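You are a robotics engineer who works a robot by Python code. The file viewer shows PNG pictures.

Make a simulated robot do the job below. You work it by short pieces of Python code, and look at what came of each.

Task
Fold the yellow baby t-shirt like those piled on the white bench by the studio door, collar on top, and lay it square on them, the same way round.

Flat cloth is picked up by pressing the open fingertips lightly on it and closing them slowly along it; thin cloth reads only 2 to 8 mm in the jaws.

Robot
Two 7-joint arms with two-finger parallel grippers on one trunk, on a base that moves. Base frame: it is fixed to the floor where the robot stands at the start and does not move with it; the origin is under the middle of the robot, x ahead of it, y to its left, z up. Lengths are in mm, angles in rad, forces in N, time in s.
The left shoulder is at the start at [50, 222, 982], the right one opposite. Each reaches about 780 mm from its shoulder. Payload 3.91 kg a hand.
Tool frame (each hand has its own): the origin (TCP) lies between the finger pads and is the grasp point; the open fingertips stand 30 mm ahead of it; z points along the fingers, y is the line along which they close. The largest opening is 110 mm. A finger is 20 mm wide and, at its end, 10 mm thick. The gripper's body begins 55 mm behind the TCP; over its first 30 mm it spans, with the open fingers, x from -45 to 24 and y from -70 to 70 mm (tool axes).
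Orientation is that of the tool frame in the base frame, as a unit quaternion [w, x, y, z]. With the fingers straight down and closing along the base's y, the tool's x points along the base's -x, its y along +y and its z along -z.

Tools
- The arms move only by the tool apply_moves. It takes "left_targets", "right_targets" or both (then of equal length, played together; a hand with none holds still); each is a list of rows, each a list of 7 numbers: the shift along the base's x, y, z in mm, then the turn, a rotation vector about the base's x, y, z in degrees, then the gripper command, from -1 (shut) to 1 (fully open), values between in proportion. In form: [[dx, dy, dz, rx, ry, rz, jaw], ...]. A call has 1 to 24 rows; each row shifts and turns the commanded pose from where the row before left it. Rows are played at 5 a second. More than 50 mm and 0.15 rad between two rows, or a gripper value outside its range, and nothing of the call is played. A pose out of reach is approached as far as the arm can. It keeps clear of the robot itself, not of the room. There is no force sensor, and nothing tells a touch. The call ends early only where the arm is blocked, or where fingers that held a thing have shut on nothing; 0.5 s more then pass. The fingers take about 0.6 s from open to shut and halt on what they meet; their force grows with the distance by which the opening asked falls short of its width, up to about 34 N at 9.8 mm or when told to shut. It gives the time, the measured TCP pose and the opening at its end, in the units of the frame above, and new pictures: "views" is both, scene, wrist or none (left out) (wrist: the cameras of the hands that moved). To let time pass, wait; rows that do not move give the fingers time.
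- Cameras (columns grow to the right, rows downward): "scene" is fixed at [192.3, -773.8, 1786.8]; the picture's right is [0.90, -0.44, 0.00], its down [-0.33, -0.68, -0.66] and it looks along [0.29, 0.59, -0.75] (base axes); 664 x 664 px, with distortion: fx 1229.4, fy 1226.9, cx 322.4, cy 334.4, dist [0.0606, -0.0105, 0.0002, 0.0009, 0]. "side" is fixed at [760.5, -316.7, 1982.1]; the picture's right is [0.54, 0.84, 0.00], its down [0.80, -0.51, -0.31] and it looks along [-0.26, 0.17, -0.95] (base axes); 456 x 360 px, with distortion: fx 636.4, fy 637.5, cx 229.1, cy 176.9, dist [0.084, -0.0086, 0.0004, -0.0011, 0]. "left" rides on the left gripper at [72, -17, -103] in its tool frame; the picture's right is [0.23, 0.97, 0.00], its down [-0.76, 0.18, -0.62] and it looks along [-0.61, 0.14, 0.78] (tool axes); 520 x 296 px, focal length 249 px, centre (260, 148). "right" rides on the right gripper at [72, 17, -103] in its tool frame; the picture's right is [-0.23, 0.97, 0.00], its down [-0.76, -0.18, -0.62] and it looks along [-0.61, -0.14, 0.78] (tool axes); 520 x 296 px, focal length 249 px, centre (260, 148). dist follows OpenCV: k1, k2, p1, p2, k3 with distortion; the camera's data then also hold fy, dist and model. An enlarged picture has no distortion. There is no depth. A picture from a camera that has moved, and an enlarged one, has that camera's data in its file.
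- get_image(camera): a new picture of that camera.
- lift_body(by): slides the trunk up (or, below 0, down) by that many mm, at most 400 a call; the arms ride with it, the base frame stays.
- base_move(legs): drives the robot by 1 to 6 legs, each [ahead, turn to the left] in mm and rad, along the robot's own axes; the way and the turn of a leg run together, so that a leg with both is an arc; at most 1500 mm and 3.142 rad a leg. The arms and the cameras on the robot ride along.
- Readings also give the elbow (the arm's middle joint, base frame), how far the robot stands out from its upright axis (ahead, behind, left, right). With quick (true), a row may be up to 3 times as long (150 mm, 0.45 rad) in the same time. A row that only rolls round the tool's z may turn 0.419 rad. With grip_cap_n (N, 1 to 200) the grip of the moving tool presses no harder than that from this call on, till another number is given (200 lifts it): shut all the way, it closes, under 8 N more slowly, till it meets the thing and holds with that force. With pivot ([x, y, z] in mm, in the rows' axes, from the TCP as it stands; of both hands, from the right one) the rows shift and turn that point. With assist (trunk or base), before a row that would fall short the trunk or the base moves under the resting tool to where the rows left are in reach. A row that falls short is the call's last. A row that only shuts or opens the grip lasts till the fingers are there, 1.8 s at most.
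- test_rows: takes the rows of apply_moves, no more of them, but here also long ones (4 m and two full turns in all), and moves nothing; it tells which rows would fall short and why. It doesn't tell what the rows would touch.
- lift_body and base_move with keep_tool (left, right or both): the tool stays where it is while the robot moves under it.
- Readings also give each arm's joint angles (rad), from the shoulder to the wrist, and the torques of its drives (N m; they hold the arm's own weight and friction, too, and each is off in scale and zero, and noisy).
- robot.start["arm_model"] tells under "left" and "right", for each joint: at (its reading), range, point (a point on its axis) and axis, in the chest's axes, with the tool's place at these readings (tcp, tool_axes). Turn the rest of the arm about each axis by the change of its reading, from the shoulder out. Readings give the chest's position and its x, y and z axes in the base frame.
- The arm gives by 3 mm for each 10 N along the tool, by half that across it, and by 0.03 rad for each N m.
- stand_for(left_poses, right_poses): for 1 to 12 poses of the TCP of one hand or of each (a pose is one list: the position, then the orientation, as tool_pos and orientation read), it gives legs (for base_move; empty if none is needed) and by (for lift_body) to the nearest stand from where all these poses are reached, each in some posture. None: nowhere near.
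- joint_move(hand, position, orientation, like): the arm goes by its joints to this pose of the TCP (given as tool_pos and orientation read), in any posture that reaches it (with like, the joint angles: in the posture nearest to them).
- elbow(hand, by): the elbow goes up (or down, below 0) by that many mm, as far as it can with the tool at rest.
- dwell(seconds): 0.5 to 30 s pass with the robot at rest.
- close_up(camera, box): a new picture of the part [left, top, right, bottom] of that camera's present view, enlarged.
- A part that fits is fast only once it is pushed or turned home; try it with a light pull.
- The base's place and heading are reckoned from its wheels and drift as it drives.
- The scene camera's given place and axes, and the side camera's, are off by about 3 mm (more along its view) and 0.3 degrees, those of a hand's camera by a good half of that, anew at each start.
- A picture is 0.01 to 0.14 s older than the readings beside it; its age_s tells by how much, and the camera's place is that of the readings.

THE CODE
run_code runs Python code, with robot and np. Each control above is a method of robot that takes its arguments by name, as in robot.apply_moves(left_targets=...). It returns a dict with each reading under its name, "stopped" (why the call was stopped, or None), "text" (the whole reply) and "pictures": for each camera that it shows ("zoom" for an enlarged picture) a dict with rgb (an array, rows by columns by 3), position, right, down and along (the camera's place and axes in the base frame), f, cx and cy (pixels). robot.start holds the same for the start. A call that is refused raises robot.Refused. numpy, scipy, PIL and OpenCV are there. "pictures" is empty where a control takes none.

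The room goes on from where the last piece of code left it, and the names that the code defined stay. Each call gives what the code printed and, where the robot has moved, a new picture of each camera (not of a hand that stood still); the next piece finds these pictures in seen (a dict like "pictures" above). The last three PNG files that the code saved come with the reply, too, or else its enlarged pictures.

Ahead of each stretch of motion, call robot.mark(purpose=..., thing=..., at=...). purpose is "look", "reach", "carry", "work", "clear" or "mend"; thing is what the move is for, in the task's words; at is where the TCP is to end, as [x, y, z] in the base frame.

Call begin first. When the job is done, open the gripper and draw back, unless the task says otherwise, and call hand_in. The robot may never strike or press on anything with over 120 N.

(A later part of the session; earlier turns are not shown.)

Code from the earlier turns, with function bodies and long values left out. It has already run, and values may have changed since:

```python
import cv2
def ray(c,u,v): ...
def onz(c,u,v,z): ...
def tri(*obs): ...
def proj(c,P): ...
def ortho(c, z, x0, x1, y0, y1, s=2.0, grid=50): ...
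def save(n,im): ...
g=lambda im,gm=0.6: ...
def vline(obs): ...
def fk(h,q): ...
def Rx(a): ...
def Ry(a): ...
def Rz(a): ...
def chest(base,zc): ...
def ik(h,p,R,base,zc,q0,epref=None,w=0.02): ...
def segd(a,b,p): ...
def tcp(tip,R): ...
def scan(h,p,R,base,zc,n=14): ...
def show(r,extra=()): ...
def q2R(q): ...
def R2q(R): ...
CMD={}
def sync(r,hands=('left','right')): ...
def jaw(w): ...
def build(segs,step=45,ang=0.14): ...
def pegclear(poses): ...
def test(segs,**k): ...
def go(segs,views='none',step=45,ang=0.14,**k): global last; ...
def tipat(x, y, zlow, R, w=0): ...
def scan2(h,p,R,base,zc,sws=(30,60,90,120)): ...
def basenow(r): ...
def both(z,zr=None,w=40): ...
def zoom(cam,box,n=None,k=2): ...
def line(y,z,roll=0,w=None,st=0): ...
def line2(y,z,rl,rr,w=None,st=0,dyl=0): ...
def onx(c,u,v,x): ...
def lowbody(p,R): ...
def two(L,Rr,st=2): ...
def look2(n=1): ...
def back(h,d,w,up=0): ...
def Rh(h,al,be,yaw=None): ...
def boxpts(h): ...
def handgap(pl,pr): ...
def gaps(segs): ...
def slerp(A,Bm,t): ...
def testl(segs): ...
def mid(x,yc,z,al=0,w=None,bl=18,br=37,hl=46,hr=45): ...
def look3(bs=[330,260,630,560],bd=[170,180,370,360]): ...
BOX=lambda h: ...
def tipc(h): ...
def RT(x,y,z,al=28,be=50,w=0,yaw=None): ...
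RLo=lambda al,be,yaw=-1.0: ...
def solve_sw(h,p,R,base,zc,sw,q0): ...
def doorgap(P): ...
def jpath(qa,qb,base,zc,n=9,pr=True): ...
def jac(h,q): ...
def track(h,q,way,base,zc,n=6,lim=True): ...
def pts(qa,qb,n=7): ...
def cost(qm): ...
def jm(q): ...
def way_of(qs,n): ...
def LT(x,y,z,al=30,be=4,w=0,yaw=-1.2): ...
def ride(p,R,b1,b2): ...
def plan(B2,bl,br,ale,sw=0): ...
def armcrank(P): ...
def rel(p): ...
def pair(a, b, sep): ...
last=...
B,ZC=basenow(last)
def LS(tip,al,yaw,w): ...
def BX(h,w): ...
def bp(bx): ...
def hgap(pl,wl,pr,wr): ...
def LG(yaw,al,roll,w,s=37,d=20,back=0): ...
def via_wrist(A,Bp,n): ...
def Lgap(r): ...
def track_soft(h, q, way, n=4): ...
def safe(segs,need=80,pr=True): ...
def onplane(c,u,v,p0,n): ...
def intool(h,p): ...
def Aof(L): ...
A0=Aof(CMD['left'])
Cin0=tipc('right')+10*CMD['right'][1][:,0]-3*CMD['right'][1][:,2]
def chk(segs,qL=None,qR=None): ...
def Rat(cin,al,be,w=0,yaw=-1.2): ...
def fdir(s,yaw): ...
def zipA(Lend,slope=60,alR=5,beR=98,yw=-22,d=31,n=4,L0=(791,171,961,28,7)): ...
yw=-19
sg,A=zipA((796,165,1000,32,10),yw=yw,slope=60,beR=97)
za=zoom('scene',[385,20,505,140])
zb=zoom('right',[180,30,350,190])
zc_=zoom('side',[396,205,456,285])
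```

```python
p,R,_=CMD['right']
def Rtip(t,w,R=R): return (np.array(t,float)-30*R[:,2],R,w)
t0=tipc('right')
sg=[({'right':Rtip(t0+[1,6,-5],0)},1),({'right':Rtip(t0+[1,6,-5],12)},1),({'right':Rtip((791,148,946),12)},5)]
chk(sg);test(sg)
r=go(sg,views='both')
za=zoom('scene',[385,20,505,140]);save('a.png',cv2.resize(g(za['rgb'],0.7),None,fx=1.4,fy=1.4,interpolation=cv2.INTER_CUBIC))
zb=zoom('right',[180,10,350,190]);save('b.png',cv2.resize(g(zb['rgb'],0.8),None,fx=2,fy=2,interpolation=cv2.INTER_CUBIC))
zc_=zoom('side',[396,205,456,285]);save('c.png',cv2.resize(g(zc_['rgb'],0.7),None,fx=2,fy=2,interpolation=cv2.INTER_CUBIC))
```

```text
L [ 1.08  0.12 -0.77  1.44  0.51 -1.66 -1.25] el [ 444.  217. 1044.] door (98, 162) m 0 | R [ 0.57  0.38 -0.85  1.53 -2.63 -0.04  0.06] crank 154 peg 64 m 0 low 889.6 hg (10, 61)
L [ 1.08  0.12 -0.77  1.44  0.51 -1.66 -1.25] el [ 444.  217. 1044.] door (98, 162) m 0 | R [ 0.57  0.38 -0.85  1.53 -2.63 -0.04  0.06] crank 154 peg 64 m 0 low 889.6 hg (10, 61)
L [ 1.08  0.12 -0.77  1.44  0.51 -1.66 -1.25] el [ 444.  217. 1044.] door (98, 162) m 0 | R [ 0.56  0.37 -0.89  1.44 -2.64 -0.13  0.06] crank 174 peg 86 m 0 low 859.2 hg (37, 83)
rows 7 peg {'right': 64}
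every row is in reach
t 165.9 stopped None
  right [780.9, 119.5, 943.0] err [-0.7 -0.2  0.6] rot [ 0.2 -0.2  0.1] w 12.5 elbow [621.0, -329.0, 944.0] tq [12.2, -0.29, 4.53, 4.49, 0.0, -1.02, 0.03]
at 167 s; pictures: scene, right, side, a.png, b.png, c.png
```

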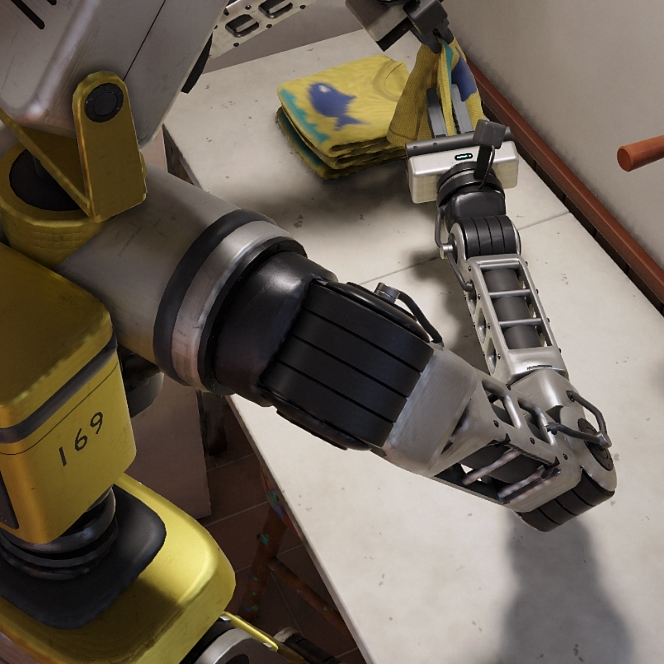

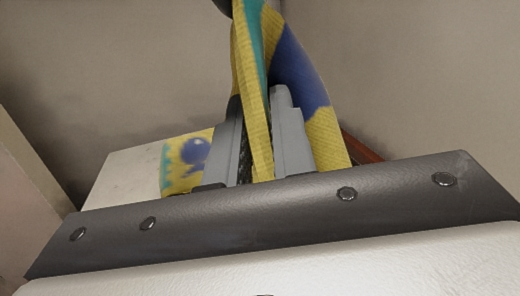

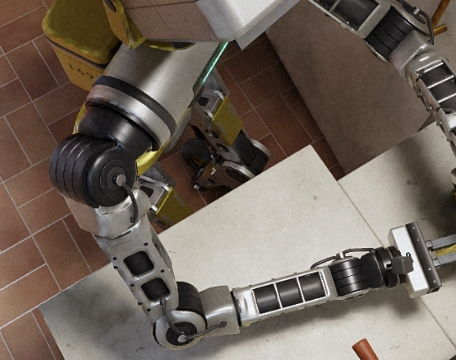

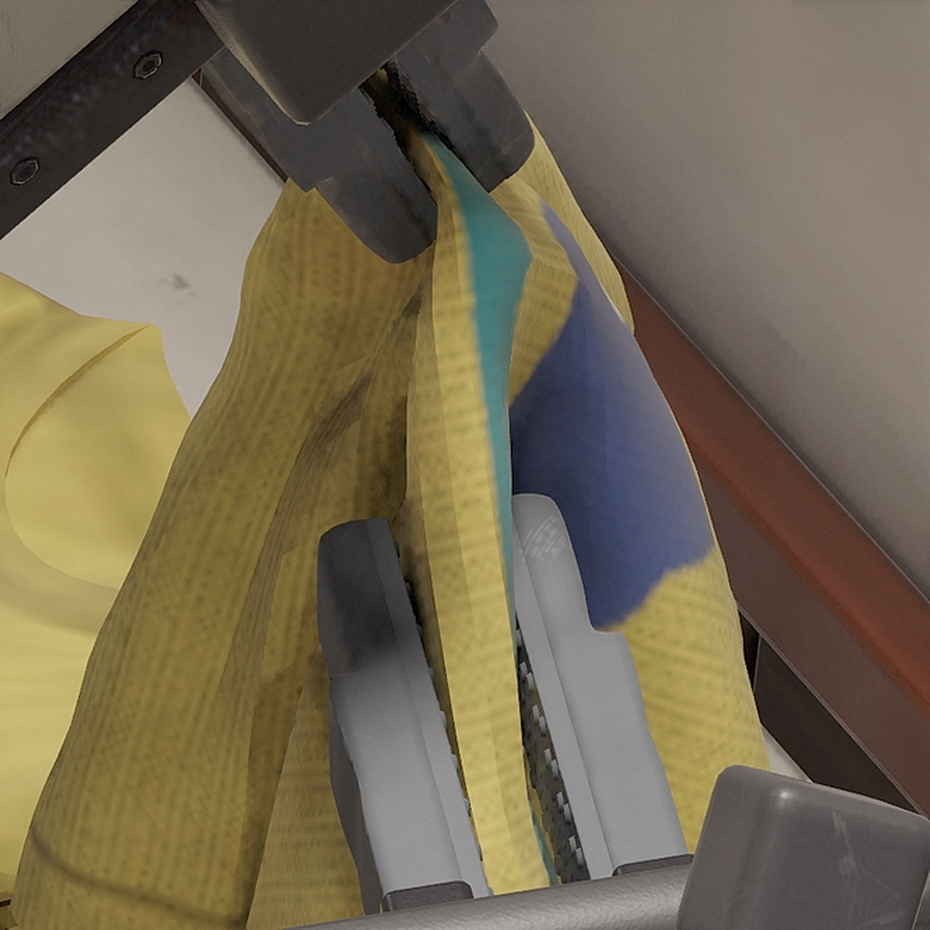

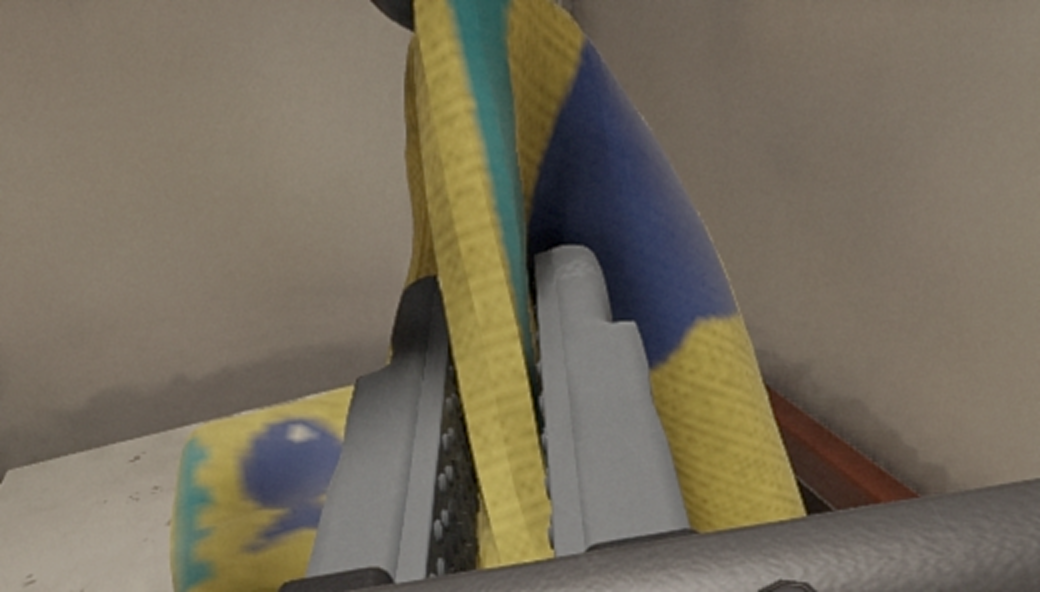

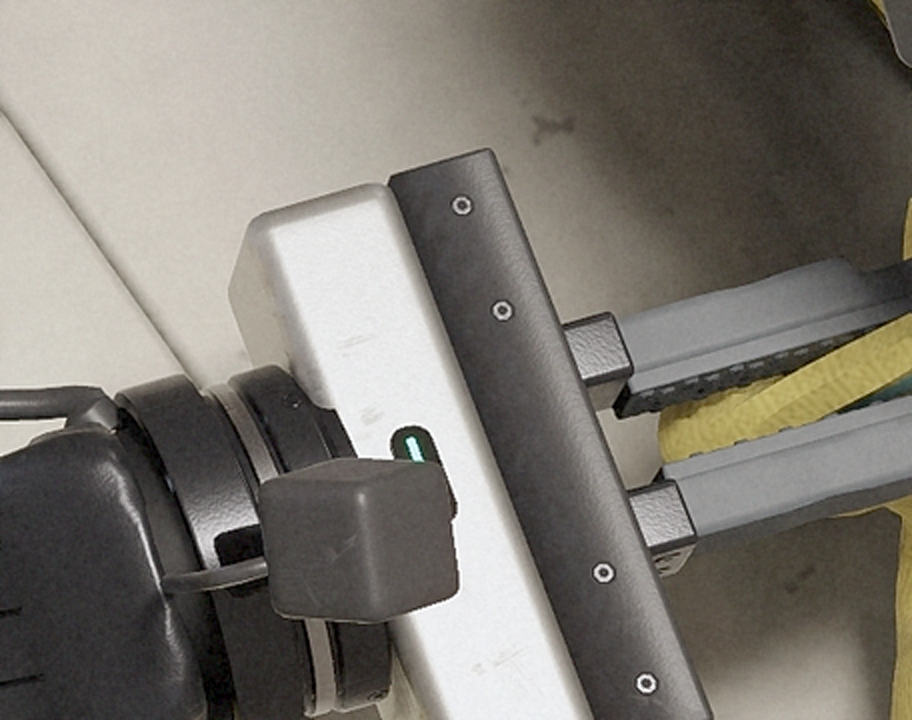

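```python
pRm=np.array(last['right_tool_pos']);RRm=q2R(last['right_orientation']);tRm=pRm+30*RRm[:,2]
def over(zc,k,gam=0.7):
    im=cv2.resize(g(zc['rgb'],gam),None,fx=k,fy=k,interpolation=cv2.INTER_CUBIC)
    for yy in(-6.25,6.25):
        uv=proj(zc,[tRm+10*RRm[:,0]+yy*RRm[:,1]-s*RRm[:,2] for s in range(0,81,10)])*k+(k-1)/2
        for q_ in uv: cv2.circle(im,(int(q_[0]),int(q_[1])),3,(255,0,0),-1)
    return im
save('a.png',over(za,1.4));save('b.png',over(zb,2,0.8));save('c.png',over(zc_,2))
for nm,c in(('scene',za),('right',zb),('side',zc_)):
    print(nm,((np.array(c['position'])-tRm)@RRm).round())
o,d=ray(zc_,660/2,435/2)
for zz in(950,940,930,920,910,900): p=onz(zc_,330,217,zz);print(zz,p.round(),((p-tRm)@RRm).round())
```

```text
scene [ 988. -192. -949.]
right [  73.   18. -132.]
side [1069.  214. -317.]
950 [770.  78. 950.] [ 12.   3. -72.]
940 [770.  82. 940.] [  2.   1. -69.]
930 [770.  86. 930.] [ -8.  -1. -67.]
920 [770.  89. 920.] [-19.  -3. -65.]
910 [770.  93. 910.] [-29.  -5. -62.]
900 [770.  97. 900.] [-39.  -7. -60.]
at 167 s; pictures: a.png, b.png, c.png
```

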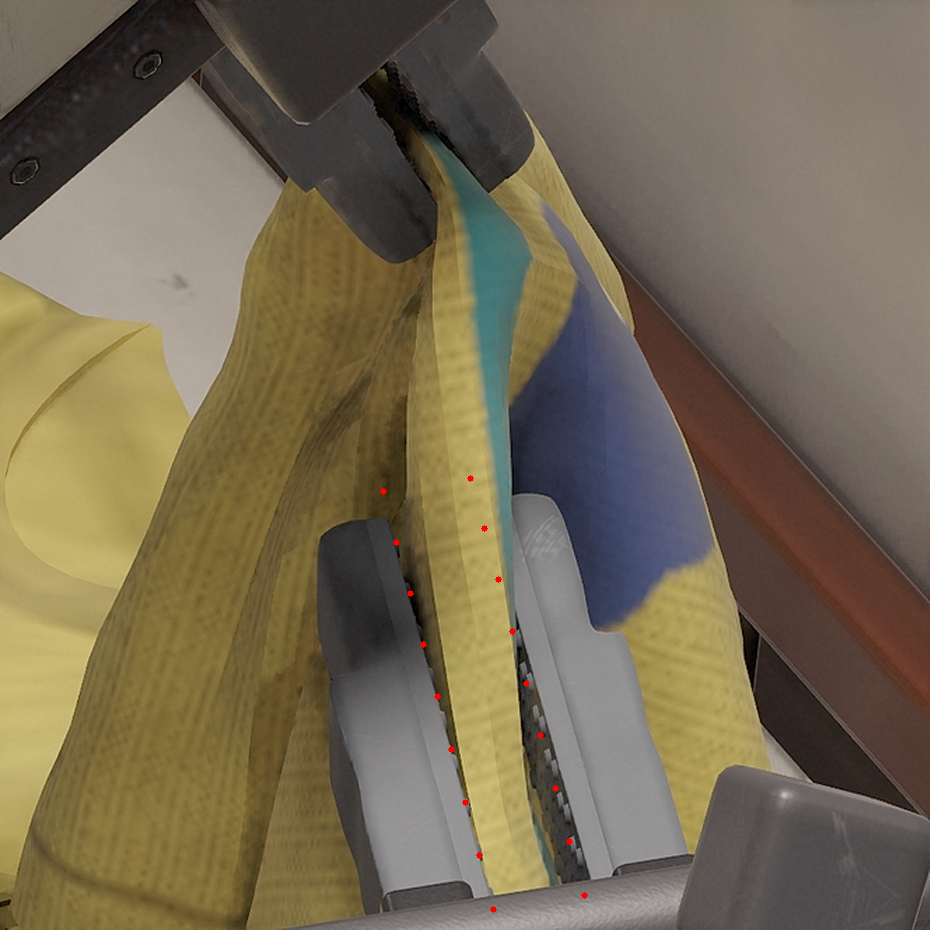

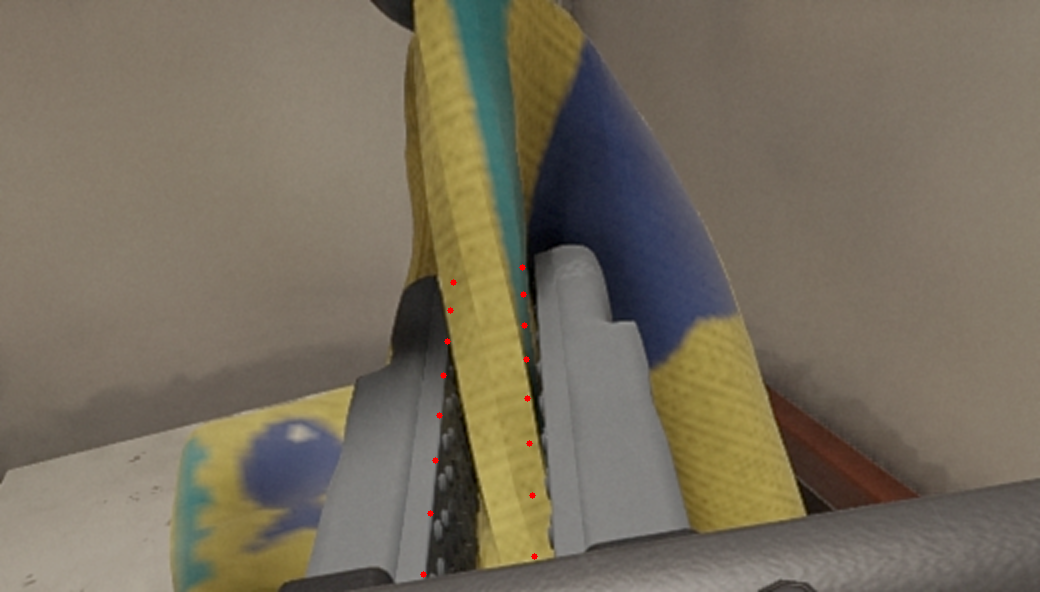

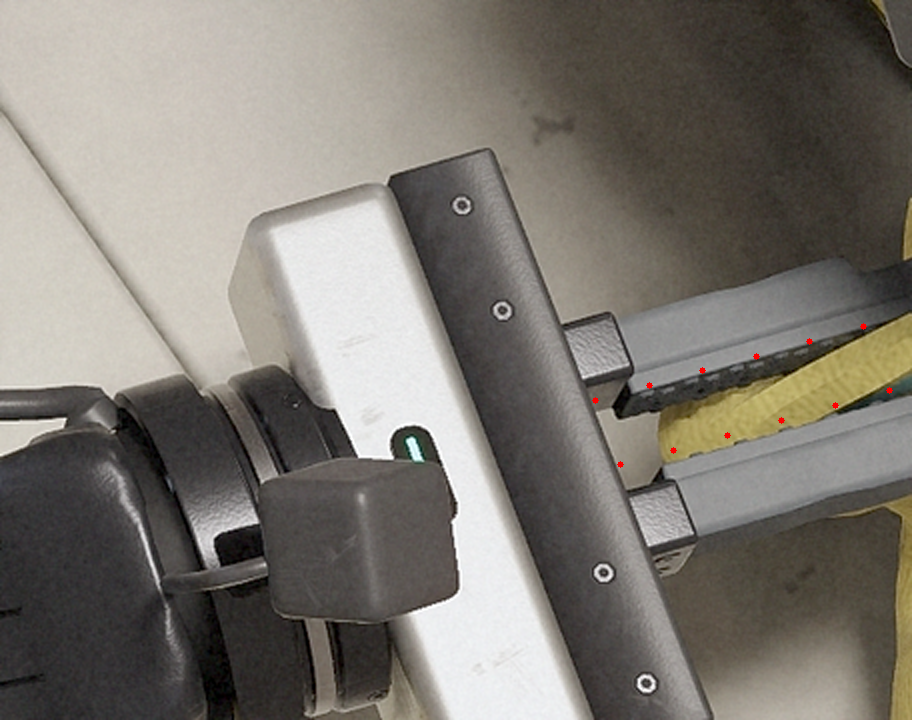

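```python
sp=np.array([(470,240),(480,340),(490,420),(503,530),(512,600)],float);rp=np.array([(452,10),(475,100),(495,190),(510,280),(525,360)],float)
def plane(c,pts):
    D=np.array([ray(c,*p)[1] for p in pts]);n=np.linalg.svd(D)[2][-1];return np.array(c['position']),n
for du in (-4,0,4):
    o2,n2=plane(zb,(rp-[9,-10])/2)
    out=[]
    for p in sp:
        o,d=ray(za,*((p-[-2+du,18])/1.4));P=o+d*((o2-o)@n2)/(d@n2);out.append(((P-tRm)@RRm).round())
    print(du,out)
print('A in tool',((A-tRm)@RRm).round(), 'Ltip',((tipc('left')-tRm)@RRm).round())
pl=robot.get_image(camera='left')['pictures']['left'];save('a.png',cv2.resize(g(pl['rgb'],0.6),None,fx=2,fy=2,interpolation=cv2.INTER_CUBIC))
zd=zoom('right',[235,120,300,190]);save('b.png',cv2.resize(g(zd['rgb'],0.8),None,fx=2,fy=2,interpolation=cv2.INTER_CUBIC))
ze=zoom('scene',[430,95,480,145]);save('c.png',g(ze['rgb'],0.8))
```

```text
-4 [array([64.,  5., -6.]), array([ 53.,   5., -13.]), array([ 44.,   5., -20.]), array([ 32.,   6., -29.]), array([ 24.,   6., -35.])]
0 [array([63.,  5., -4.]), array([ 51.,   5., -12.]), array([ 43.,   5., -18.]), array([ 30.,   5., -27.]), array([ 23.,   6., -33.])]
4 [array([62.,  5., -3.]), array([ 50.,   5., -10.]), array([ 41.,   5., -17.]), array([ 29.,   5., -26.]), array([ 21.,   5., -32.])]
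A in tool [70. -0. 11.] Ltip [50.  5. 25.]
at 167 s; pictures: a.png, b.png, c.png
```

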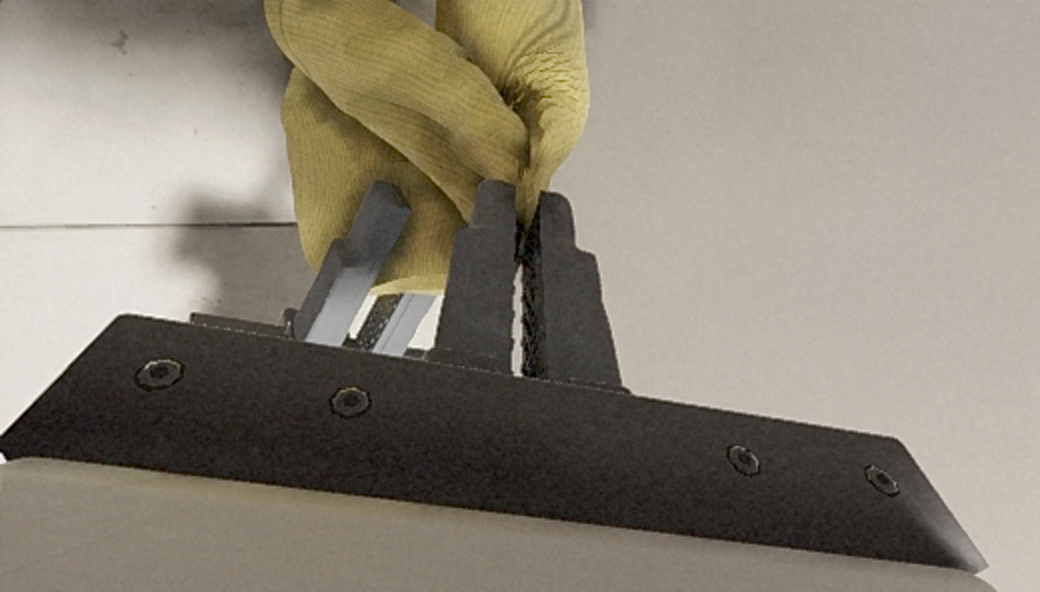

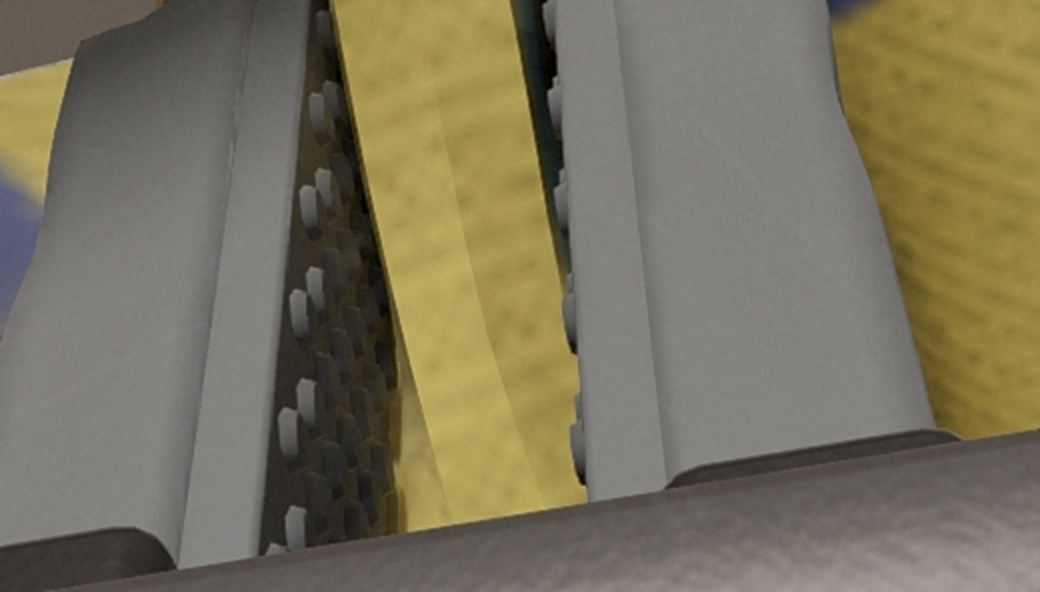

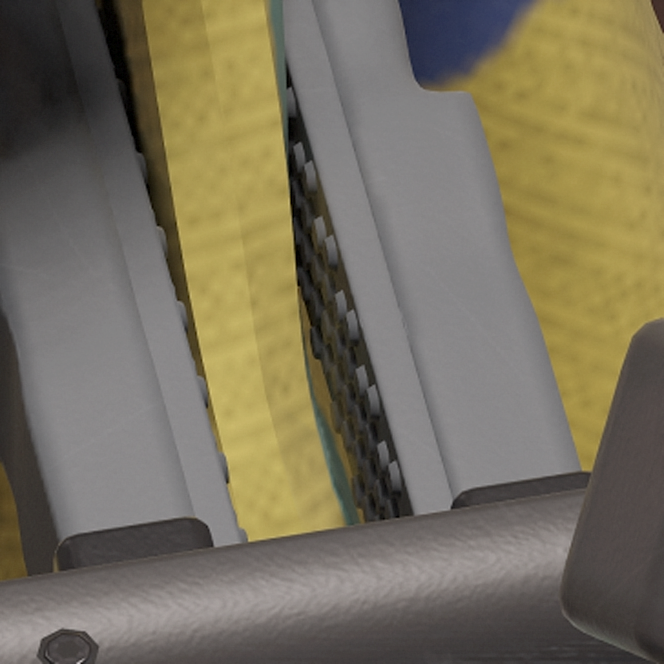

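```python
p,R,_=CMD['right']
sg=[({'right':(p-9*R[:,0]-26*R[:,2],R,12)},3)]
chk(sg)
r=go(sg,views='both')
pRm=np.array(last['right_tool_pos']);RRm=q2R(last['right_orientation']);tRm=pRm+30*RRm[:,2]
za=zoom('scene',[385,30,505,150]);save('a.png',over(za,1.4))
zb=zoom('right',[180,10,350,190]);save('b.png',over(zb,2,0.8))
zc_=zoom('side',[396,205,456,285]);save('c.png',over(zc_,2))
```

```text
L [ 1.08  0.12 -0.77  1.44  0.51 -1.66 -1.25] el [ 444.  217. 1044.] door (98, 162) m 0 | R [ 0.53  0.45 -0.94  1.49 -2.42 -0.18 -0.13] crank 182 peg 93 m 0 low 847.2 hg (57, 108)
t 168.2 stopped None
  right [774.9, 96.4, 931.4] err [0.3 0.4 1.1] rot [ 0.2 -0.   0. ] w 11.8 elbow [615.0, -351.0, 941.0] tq [10.33, -0.41, 4.85, 4.84, 0.02, -0.85, -0.08]
at 169 s; pictures: scene, right, side, a.png, b.png, c.png
```

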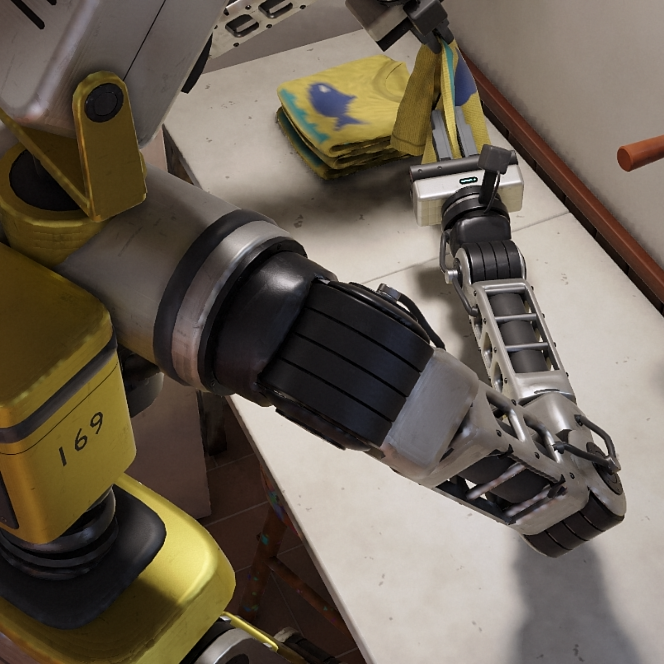

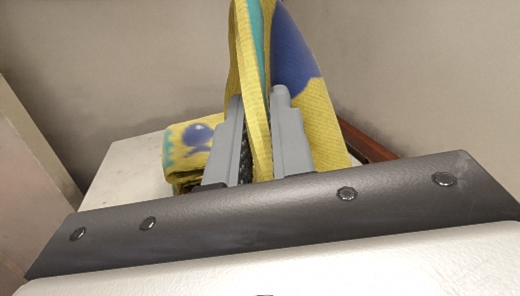

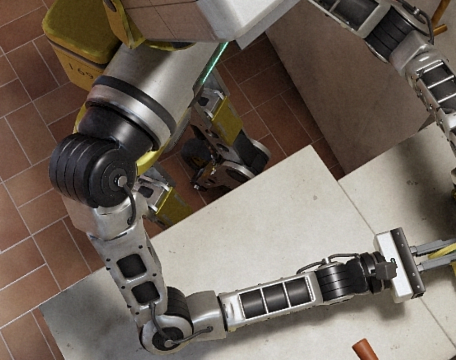

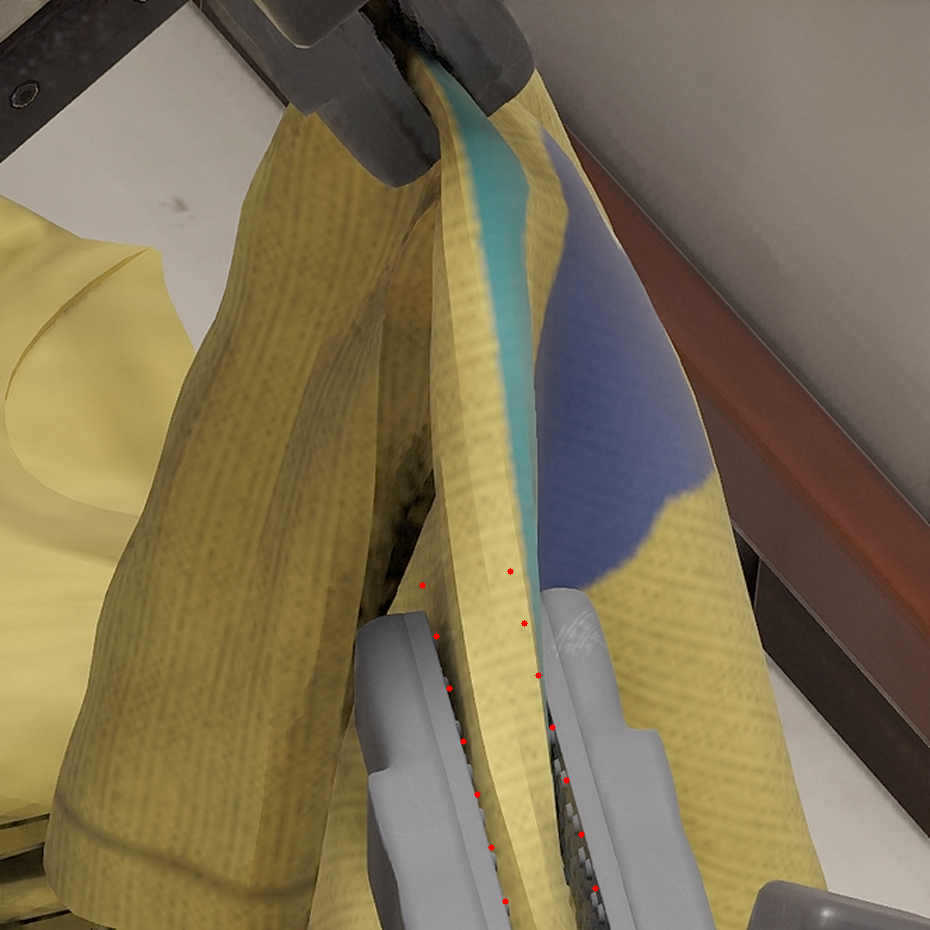

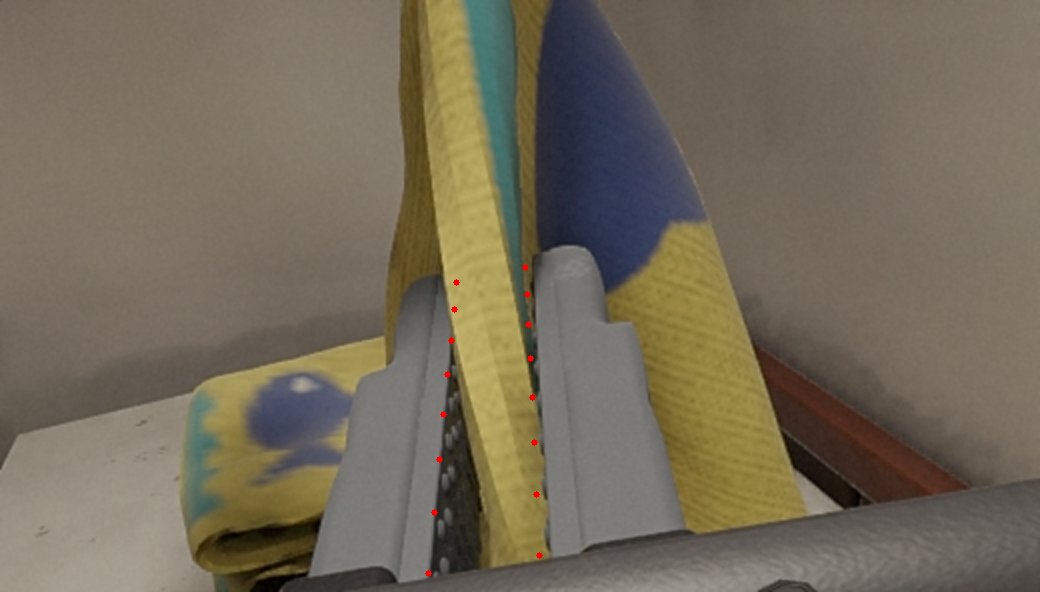

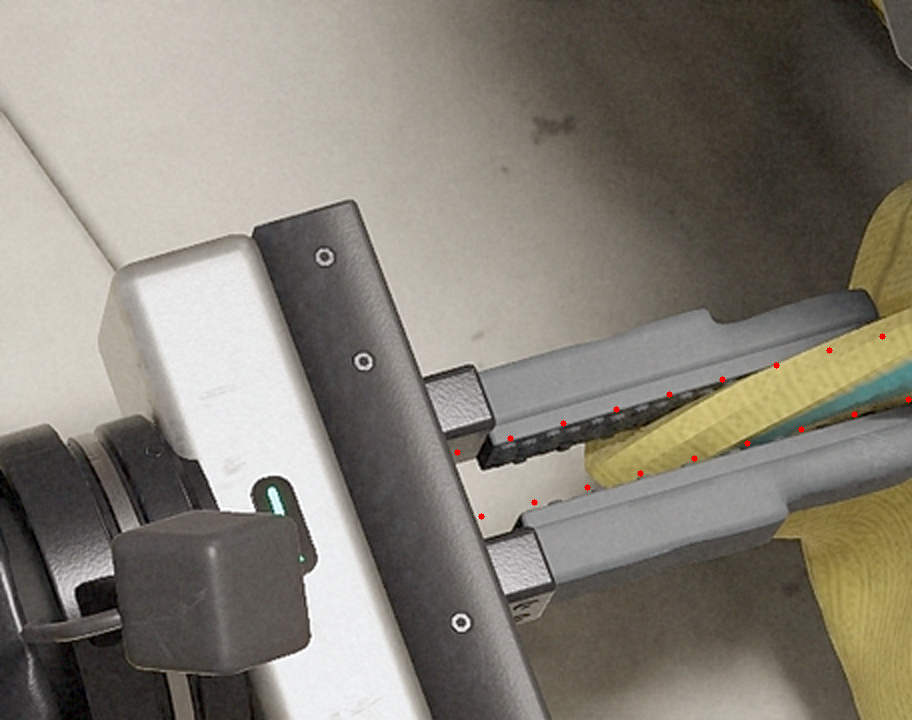

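```python
p,R,_=CMD['right']
r=go([({'right':(p,R,0)},1)],views='wrist')
C0=tipc('right')-43*R[:,2];A=Aof(CMD['left']);print(C0.round(),A.round(),np.linalg.norm(C0-A),np.degrees(np.arcsin((A-C0)[2]/np.linalg.norm(C0-A))),np.degrees(np.arctan2((A-C0)[0],(A-C0)[1])))
def RC(c,al,be,yaw=-1.2,w=0):
    R=Rh('right',al,be,yaw);t=c+43*R[:,2];return (t-30*R[:,2],R,w)
def restore(Lend,beR=45,alR=28,n=5,d=111):
    L0=np.array((796,165,1000,32,10.));v=A-C0;s0=np.degrees(np.arcsin(v[2]/np.linalg.norm(v)));y0=-np.degrees(np.arctan2(v[0],v[1]));segs=[]
    for f in np.linspace(0,1,n+1)[1:]:
        L=LT(*(L0+(np.array(Lend)-L0)*f));a=Aof(L);fy=f**2
        u_,_=fdir(s0*(1-f),y0+(-1.2-y0)*fy)
        segs.append(({'left':L,'right':RC(a+d*u_,5+(alR-5)*min(1,1.3*f),97+(beR-97)*f,-19+17.8*fy)},2))
    return segs
for Lend in[(800,215,1030,35,10),(805,235,1030,36,14)]:
    print(Lend);sg=restore(Lend);chk(sg)
# swivel options for the left arm now
for sw in(0,10,20,30,40):
    q,err,P,_=solve_sw('left',*CMD['left'][:2],B,ZC,sw,last['left_joint angles']);print(sw,q.round(2),P[3].round(),doorgap(P))
```

```text
t 169.7 stopped None
  right [774.7, 96.7, 930.7] err [0.1 0.7 0.4] rot [ 0.2 -0.   0. ] w 6.8 elbow [615.0, -351.0, 941.0] tq [10.63, -0.31, 4.44, 4.55, 0.05, -0.83, -0.02]
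[770.  84. 929.] [ 785.  151. 1018.] 112.66417074884727 52.19162822566175 11.8141302863084
(800, 215, 1030, 35, 10)
L [ 1.08  0.14 -0.76  1.44  0.52 -1.65 -1.26] el [ 442.  222. 1046.] door (93, 157) m 0 | R [ 0.48  0.43 -0.77  1.66 -2.48  0.21 -0.22] crank 146 peg 61 m 0 low 893.7 hg (59, 96)
L [ 1.09  0.16 -0.75  1.44  0.53 -1.64 -1.28] el [ 440.  226. 1049.] door (89, 152) m 0 | R [ 0.53  0.43 -0.72  1.77 -2.57  0.54 -0.2 ] crank 122 peg 53 m 0 low 918.9 hg (64, 84)
L [ 1.1   0.17 -0.73  1.43  0.54 -1.63 -1.3 ] el [ 439.  231. 1052.] door (84, 147) m 0 | R [ 0.66  0.43 -0.75  1.82 -2.59  0.81 -0.19] crank 116 peg 35 m 0 low 946.2 hg (68, 71)
L [ 1.11  0.18 -0.72  1.42  0.55 -1.62 -1.32] el [ 437.  235. 1054.] door (80, 142) m 0 | R [ 0.81  0.41 -0.8   1.81 -2.55  1.04 -0.23] crank 116 peg 54 m 0 low 976.2 hg (73, 57)
L [ 1.12  0.2  -0.7   1.42  0.56 -1.61 -1.34] el [ 435.  239. 1057.] door (76, 137) m 0 | R [ 0.98  0.36 -0.83  1.72 -2.43  1.24 -0.29] crank 115 peg 97 m 0 low 1011.9 hg (76, 43)
(805, 235, 1030, 36, 14)
L [ 1.09  0.14 -0.76  1.44  0.51 -1.64 -1.26] el [ 442.  223. 1047.] door (92, 156) m 0 | R [ 0.49  0.42 -0.77  1.65 -2.48  0.2  -0.22] crank 147 peg 61 m 0 low 893.5 hg (60, 95)
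L [ 1.1   0.16 -0.75  1.43  0.51 -1.63 -1.28] el [ 440.  228. 1050.] door (87, 150) m 0 | R [ 0.54  0.41 -0.73  1.75 -2.57  0.53 -0.2 ] crank 124 peg 53 m 0 low 918.5 hg (64, 82)
L [ 1.11  0.18 -0.75  1.42  0.51 -1.61 -1.3 ] el [ 438.  233. 1053.] door (82, 145) m 0 | R [ 0.68  0.4  -0.76  1.78 -2.59  0.81 -0.2 ] crank 116 peg 36 m 0 low 945.6 hg (69, 66)
L [ 1.12  0.2  -0.74  1.41  0.51 -1.6  -1.32] el [ 436.  238. 1057.] door (78, 139) m 0 | R [ 0.84  0.37 -0.81  1.75 -2.56  1.03 -0.24] crank 115 peg 61 m 0 low 975.3 hg (73, 51)
L [ 1.13  0.21 -0.73  1.39  0.51 -1.58 -1.33] el [ 434.  242. 1060.] door (73, 133) m 0 | R [ 1.01  0.31 -0.84  1.64 -2.44  1.22 -0.31] crank 112 peg 108 m 0 low 1010.9 hg (75, 34)
0 [ 0.85 -0.28 -0.24  1.44 -0.1  -1.75 -1.72] [ 460.  101. 1000.] (215, 242)
10 [ 0.89 -0.17 -0.36  1.44  0.06 -1.76 -1.6 ] [ 456.  131. 1002.] (184, 224)
20 [ 0.94 -0.07 -0.49  1.44  0.21 -1.74 -1.48] [ 452.  161. 1010.] (154, 204)
30 [ 0.99  0.03 -0.62  1.44  0.35 -1.71 -1.36] [ 448.  189. 1023.] (126, 183)
40 [ 1.07  0.11 -0.76  1.44  0.49 -1.66 -1.26] [ 444.  214. 1041.] (101, 163)
at 170 s; pictures: scene, right, side
```

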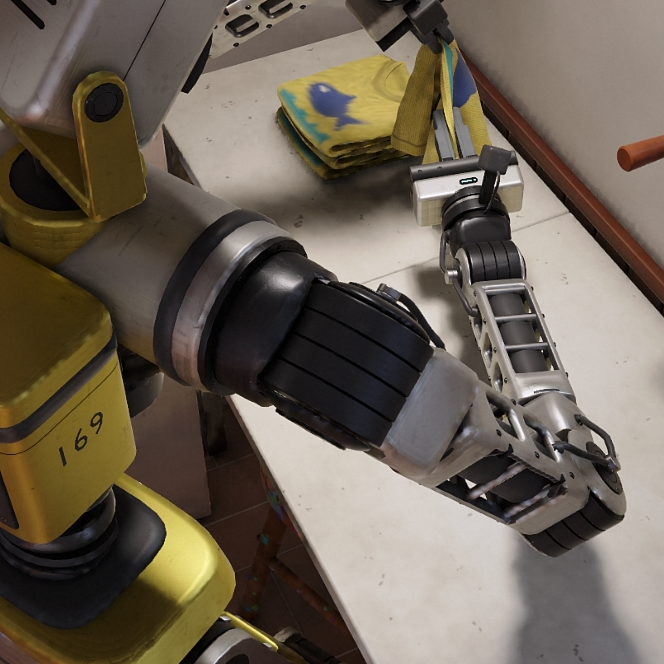

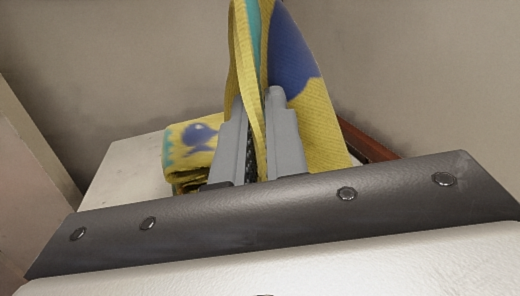

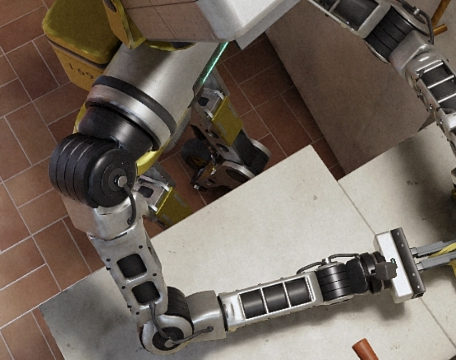

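```python
robot.mark(purpose='carry',thing='yellow baby t-shirt',at=[790,215,1055])
r=robot.elbow(hand='left',by=-40);last=r
print(r['stopped'],r['left_elbow'],r['left_tool_pos'],r['left_grip_width']);Lgap(r)
for Lend in[(805,225,1030,36,14)]:
    print(Lend);sg=restore(Lend);chk(sg);print(safe(sg))
```

```text
None [452.0, 149.0, 1006.0] [780.1, 160.0, 1024.1] 5.0
  L [0.911, -0.11, -0.438, 1.445, 0.147, -1.745, -1.522] door (166, 212)
(805, 225, 1030, 36, 14)
L [ 0.93 -0.09 -0.43  1.44  0.15 -1.74 -1.54] el [ 453.  155. 1009.] door (160, 205) m 0 | R [ 0.49  0.43 -0.77  1.66 -2.47  0.2  -0.22] crank 146 peg 61 m 0 low 893.5 hg (60, 95)
L [ 0.94 -0.08 -0.42  1.43  0.15 -1.73 -1.55] el [ 453.  161. 1012.] door (155, 199) m 0 | R [ 0.54  0.42 -0.73  1.76 -2.57  0.53 -0.2 ] crank 122 peg 52 m 0 low 918.5 hg (64, 82)
L [ 0.95 -0.06 -0.41  1.43  0.15 -1.71 -1.56] el [ 453.  166. 1015.] door (149, 192) m 0 | R [ 0.67  0.42 -0.76  1.8  -2.58  0.81 -0.2 ] crank 114 peg 34 m 0 low 945.6 hg (69, 66)
L [ 0.97 -0.05 -0.4   1.42  0.15 -1.7  -1.57] el [ 453.  171. 1019.] door (144, 186) m 0 | R [ 0.83  0.4  -0.81  1.78 -2.55  1.03 -0.24] crank 114 peg 56 m 0 low 975.3 hg (73, 51)
L [ 0.98 -0.03 -0.39  1.41  0.15 -1.68 -1.58] el [ 453.  176. 1022.] door (139, 179) m 0 | R [ 1.    0.34 -0.84  1.67 -2.43  1.22 -0.31] crank 112 peg 100 m 0 low 1010.9 hg (75, 34)
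door [(160, 205), (155, 199), (149, 192), (144, 186), (139, 179)] j6 [-1.74, -1.73, -1.71, -1.7, -1.68] miss 0 every row is in reach peg {'left': 231, 'right': 34}
True
at 172 s; pictures: scene, side
```

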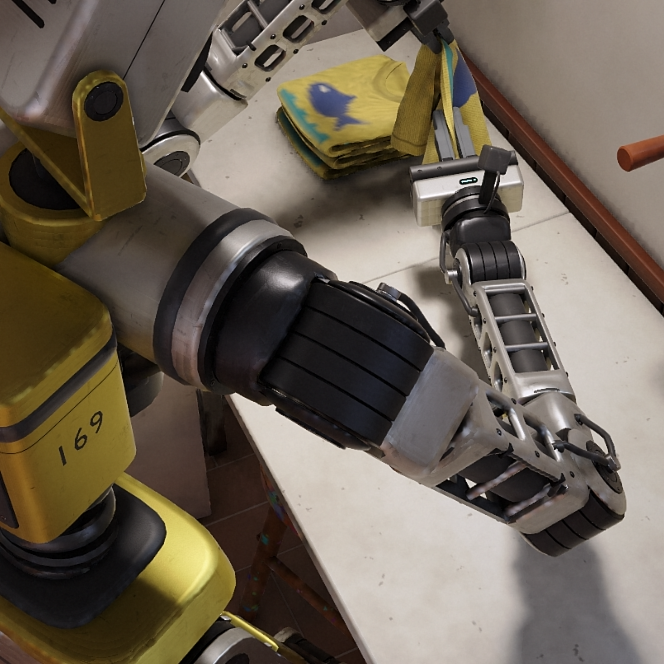

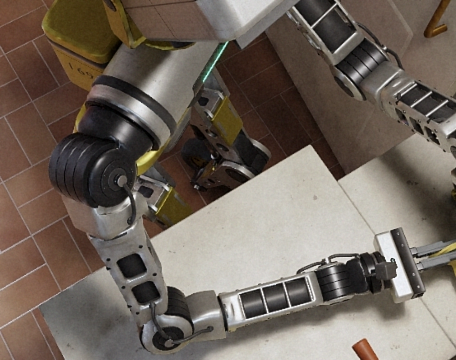

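```python
r=go(sg,views='both');Lgap(last);print(last['right_joint angles'])
za=zoom('scene',[330,0,530,200]);save('a.png',cv2.resize(g(za['rgb'],0.7),None,fx=1.4,fy=1.4,interpolation=cv2.INTER_CUBIC))
pr=r['pictures']['right'];pl=r['pictures']['left']
save('b.png',cv2.resize(g(pr['rgb'],0.7),None,fx=2,fy=2,interpolation=cv2.INTER_CUBIC));save('c.png',cv2.resize(g(pl['rgb'],0.6),None,fx=2,fy=2,interpolation=cv2.INTER_CUBIC))
```

```text
t 174.9 stopped None
  left [787.5, 215.7, 1054.3] err [-0.2 -2.4  0.8] rot [-0.3 -0.2 -0.5] w 4.8 elbow [452.0, 177.0, 1022.0] tq [9.75, 1.87, 2.15, 3.2, -0.93, 0.8, -0.04]
  right [794.4, 109.8, 1038.5] err [-0.8  1.7  0.5] rot [-0.1 -0.2  0. ] w 6.8 elbow [685.0, -277.0, 1027.0] tq [14.2, 0.53, 5.58, 2.77, -0.42, -0.02, -0.07]
  L [0.979, -0.03, -0.394, 1.41, 0.168, -1.681, -1.576] door (138, 179)
[0.99, 0.33, -0.826, 1.669, -2.438, 1.227, -0.316]
at 176 s; pictures: scene, right, left, side, a.png, b.png, c.png
```

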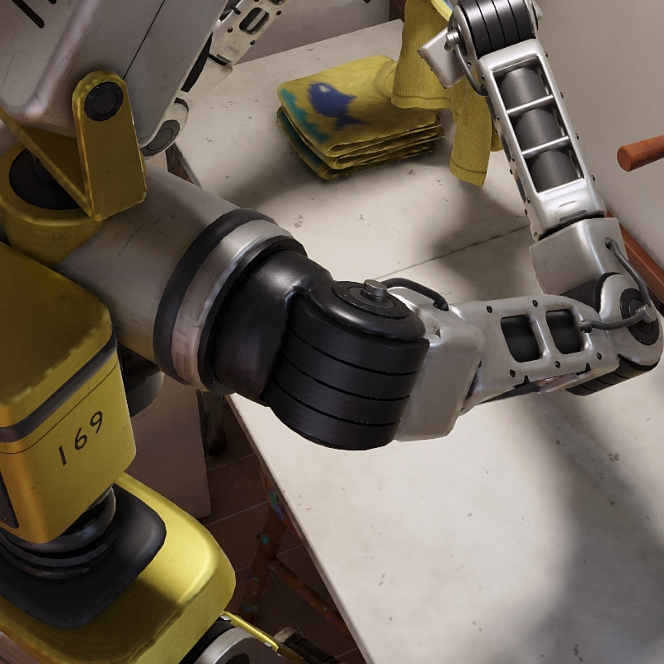

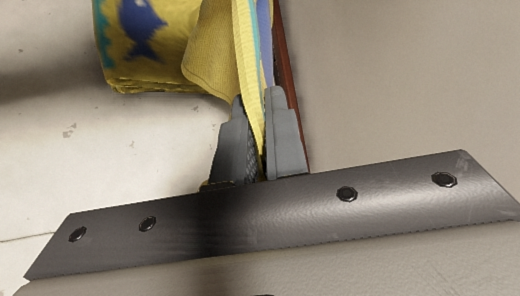

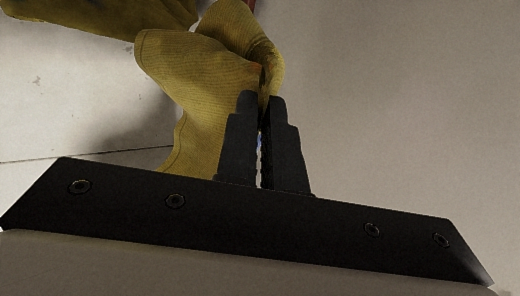

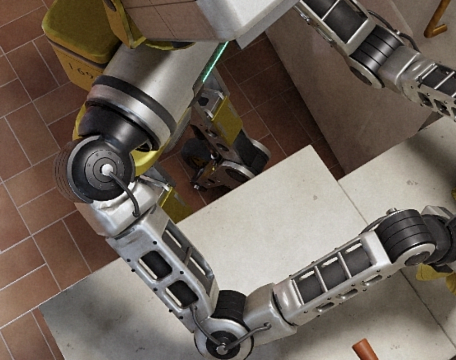

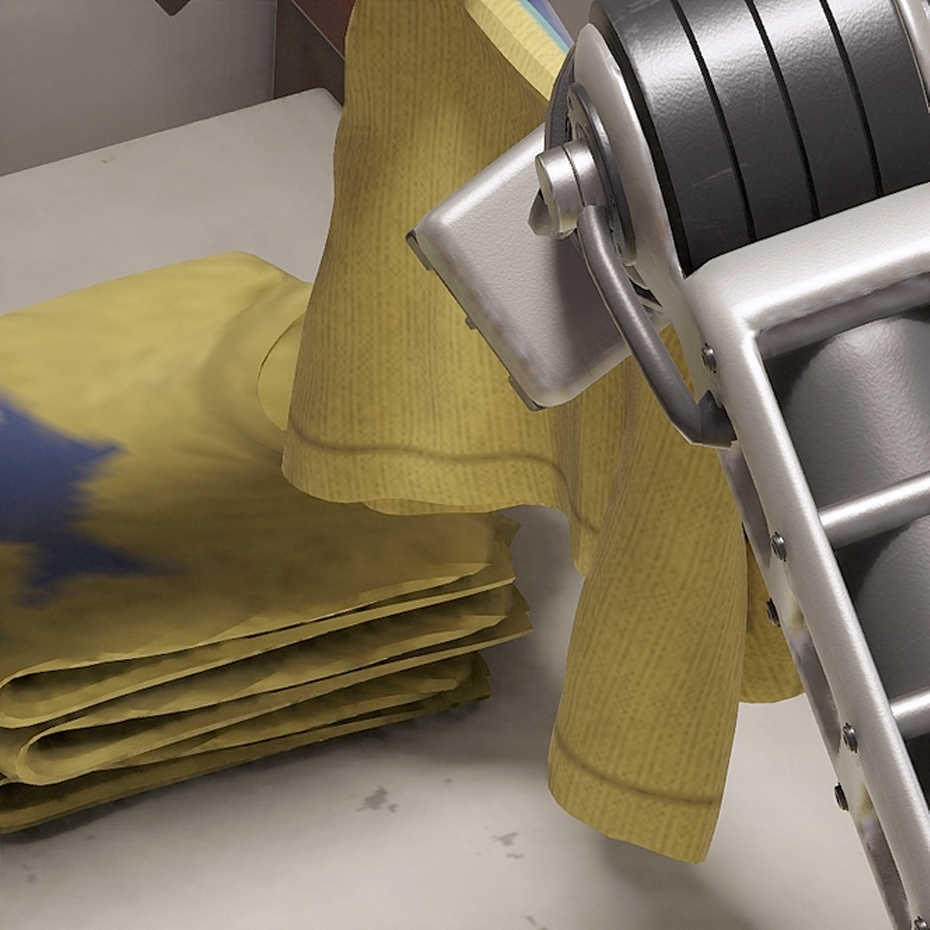

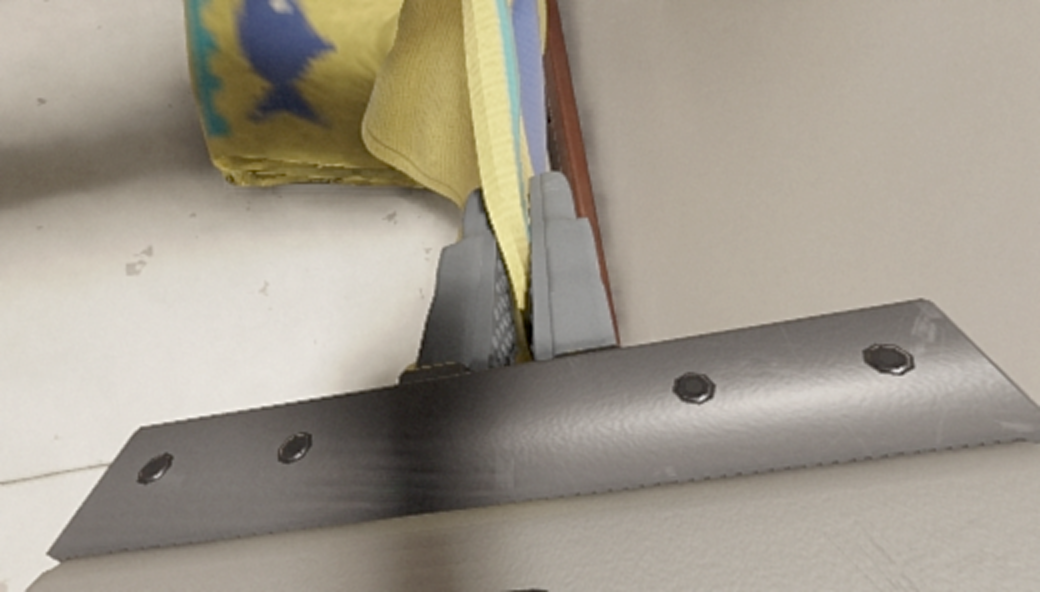

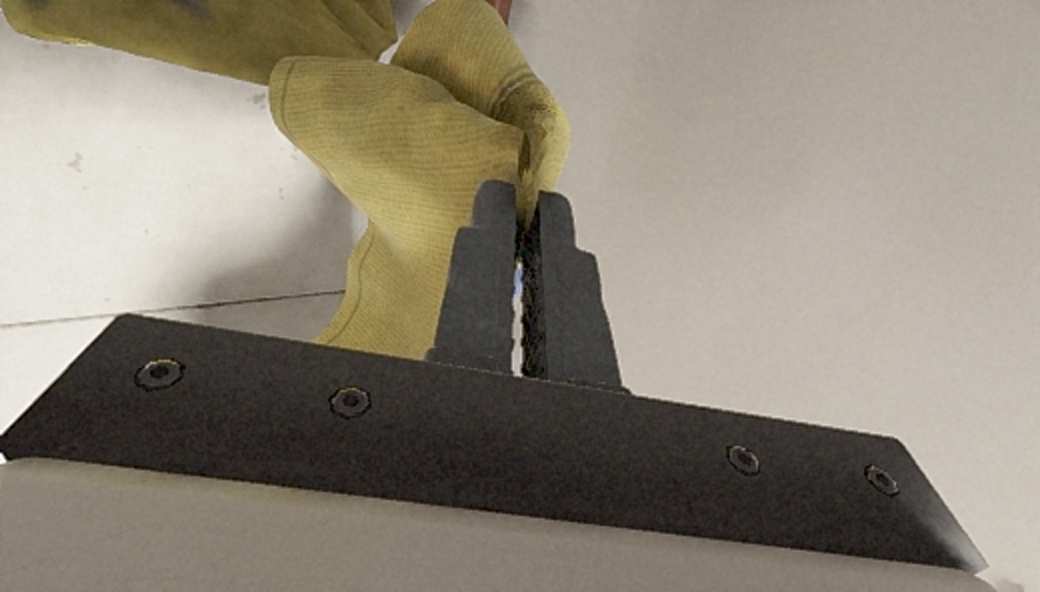

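```python
print('tips',tipc('left').round(),tipc('right').round(),'A',Aof(CMD['left']).round())
print('left lobe',tri((za,285/1.4,470/1.4),(pl,272/2,100/2),(pr,364/2,135/2)))
print('recess',tri((za,568/1.4,512/1.4),(pl,368/2,222/2)),tri((za,568/1.4,512/1.4),(pr,462/2,205/2)))
for zz in(870,880,890,900): print(zz,[onz(za,u/1.4,v/1.4,zz).round().tolist() for u,v in((582,575),(550,790),(705,860),(770,700))],[onz(pl,u/2,v/2,zz).round().tolist() for u,v in((368,222),(347,280),(316,343),(272,70),(440,0))])
zc_=zoom('side',[396,225,456,305]);save('a.png',cv2.resize(g(zc_['rgb'],0.7),None,fx=2,fy=2,interpolation=cv2.INTER_CUBIC))
zl=zoom('left',[120,0,310,180]);save('b.png',cv2.resize(g(zl['rgb'],0.55),None,fx=2,fy=2,interpolation=cv2.INTER_CUBIC))
ze=zoom('scene',[420,90,520,190]);save('c.png',g(ze['rgb'],0.7))
```

```text
tips [ 805.  225. 1030.] [ 806.  129. 1019.] A [ 793.  210. 1046.]
left lobe (array([775.9, 225.6, 881.7]), [1.4, 1.0, 1.5])
recess (array([822.3, 167.6, 892. ]), [0.1, 0.1]) (array([828.6, 181.5, 880. ]), [2.5, 2.5])
870 [[828.0, 168.0, 870.0], [781.0, 101.0, 870.0], [801.0, 63.0, 870.0], [846.0, 106.0, 870.0]] [[833.0, 159.0, 870.0], [822.0, 122.0, 870.0], [804.0, 79.0, 870.0], [780.0, 236.0, 870.0], [863.0, 284.0, 870.0]]
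880 [[822.0, 157.0, 880.0], [774.0, 92.0, 880.0], [795.0, 54.0, 880.0], [838.0, 97.0, 880.0]] [[828.0, 163.0, 880.0], [818.0, 127.0, 880.0], [801.0, 86.0, 880.0], [777.0, 237.0, 880.0], [858.0, 283.0, 880.0]]
890 [[815.0, 147.0, 890.0], [768.0, 82.0, 890.0], [788.0, 45.0, 890.0], [831.0, 87.0, 890.0]] [[823.0, 167.0, 890.0], [813.0, 132.0, 890.0], [797.0, 93.0, 890.0], [774.0, 238.0, 890.0], [852.0, 282.0, 890.0]]
900 [[808.0, 137.0, 900.0], [761.0, 73.0, 900.0], [781.0, 36.0, 900.0], [824.0, 77.0, 900.0]] [[818.0, 171.0, 900.0], [809.0, 137.0, 900.0], [793.0, 100.0, 900.0], [771.0, 239.0, 900.0], [846.0, 281.0, 900.0]]
at 176 s; pictures: a.png, b.png, c.png
```

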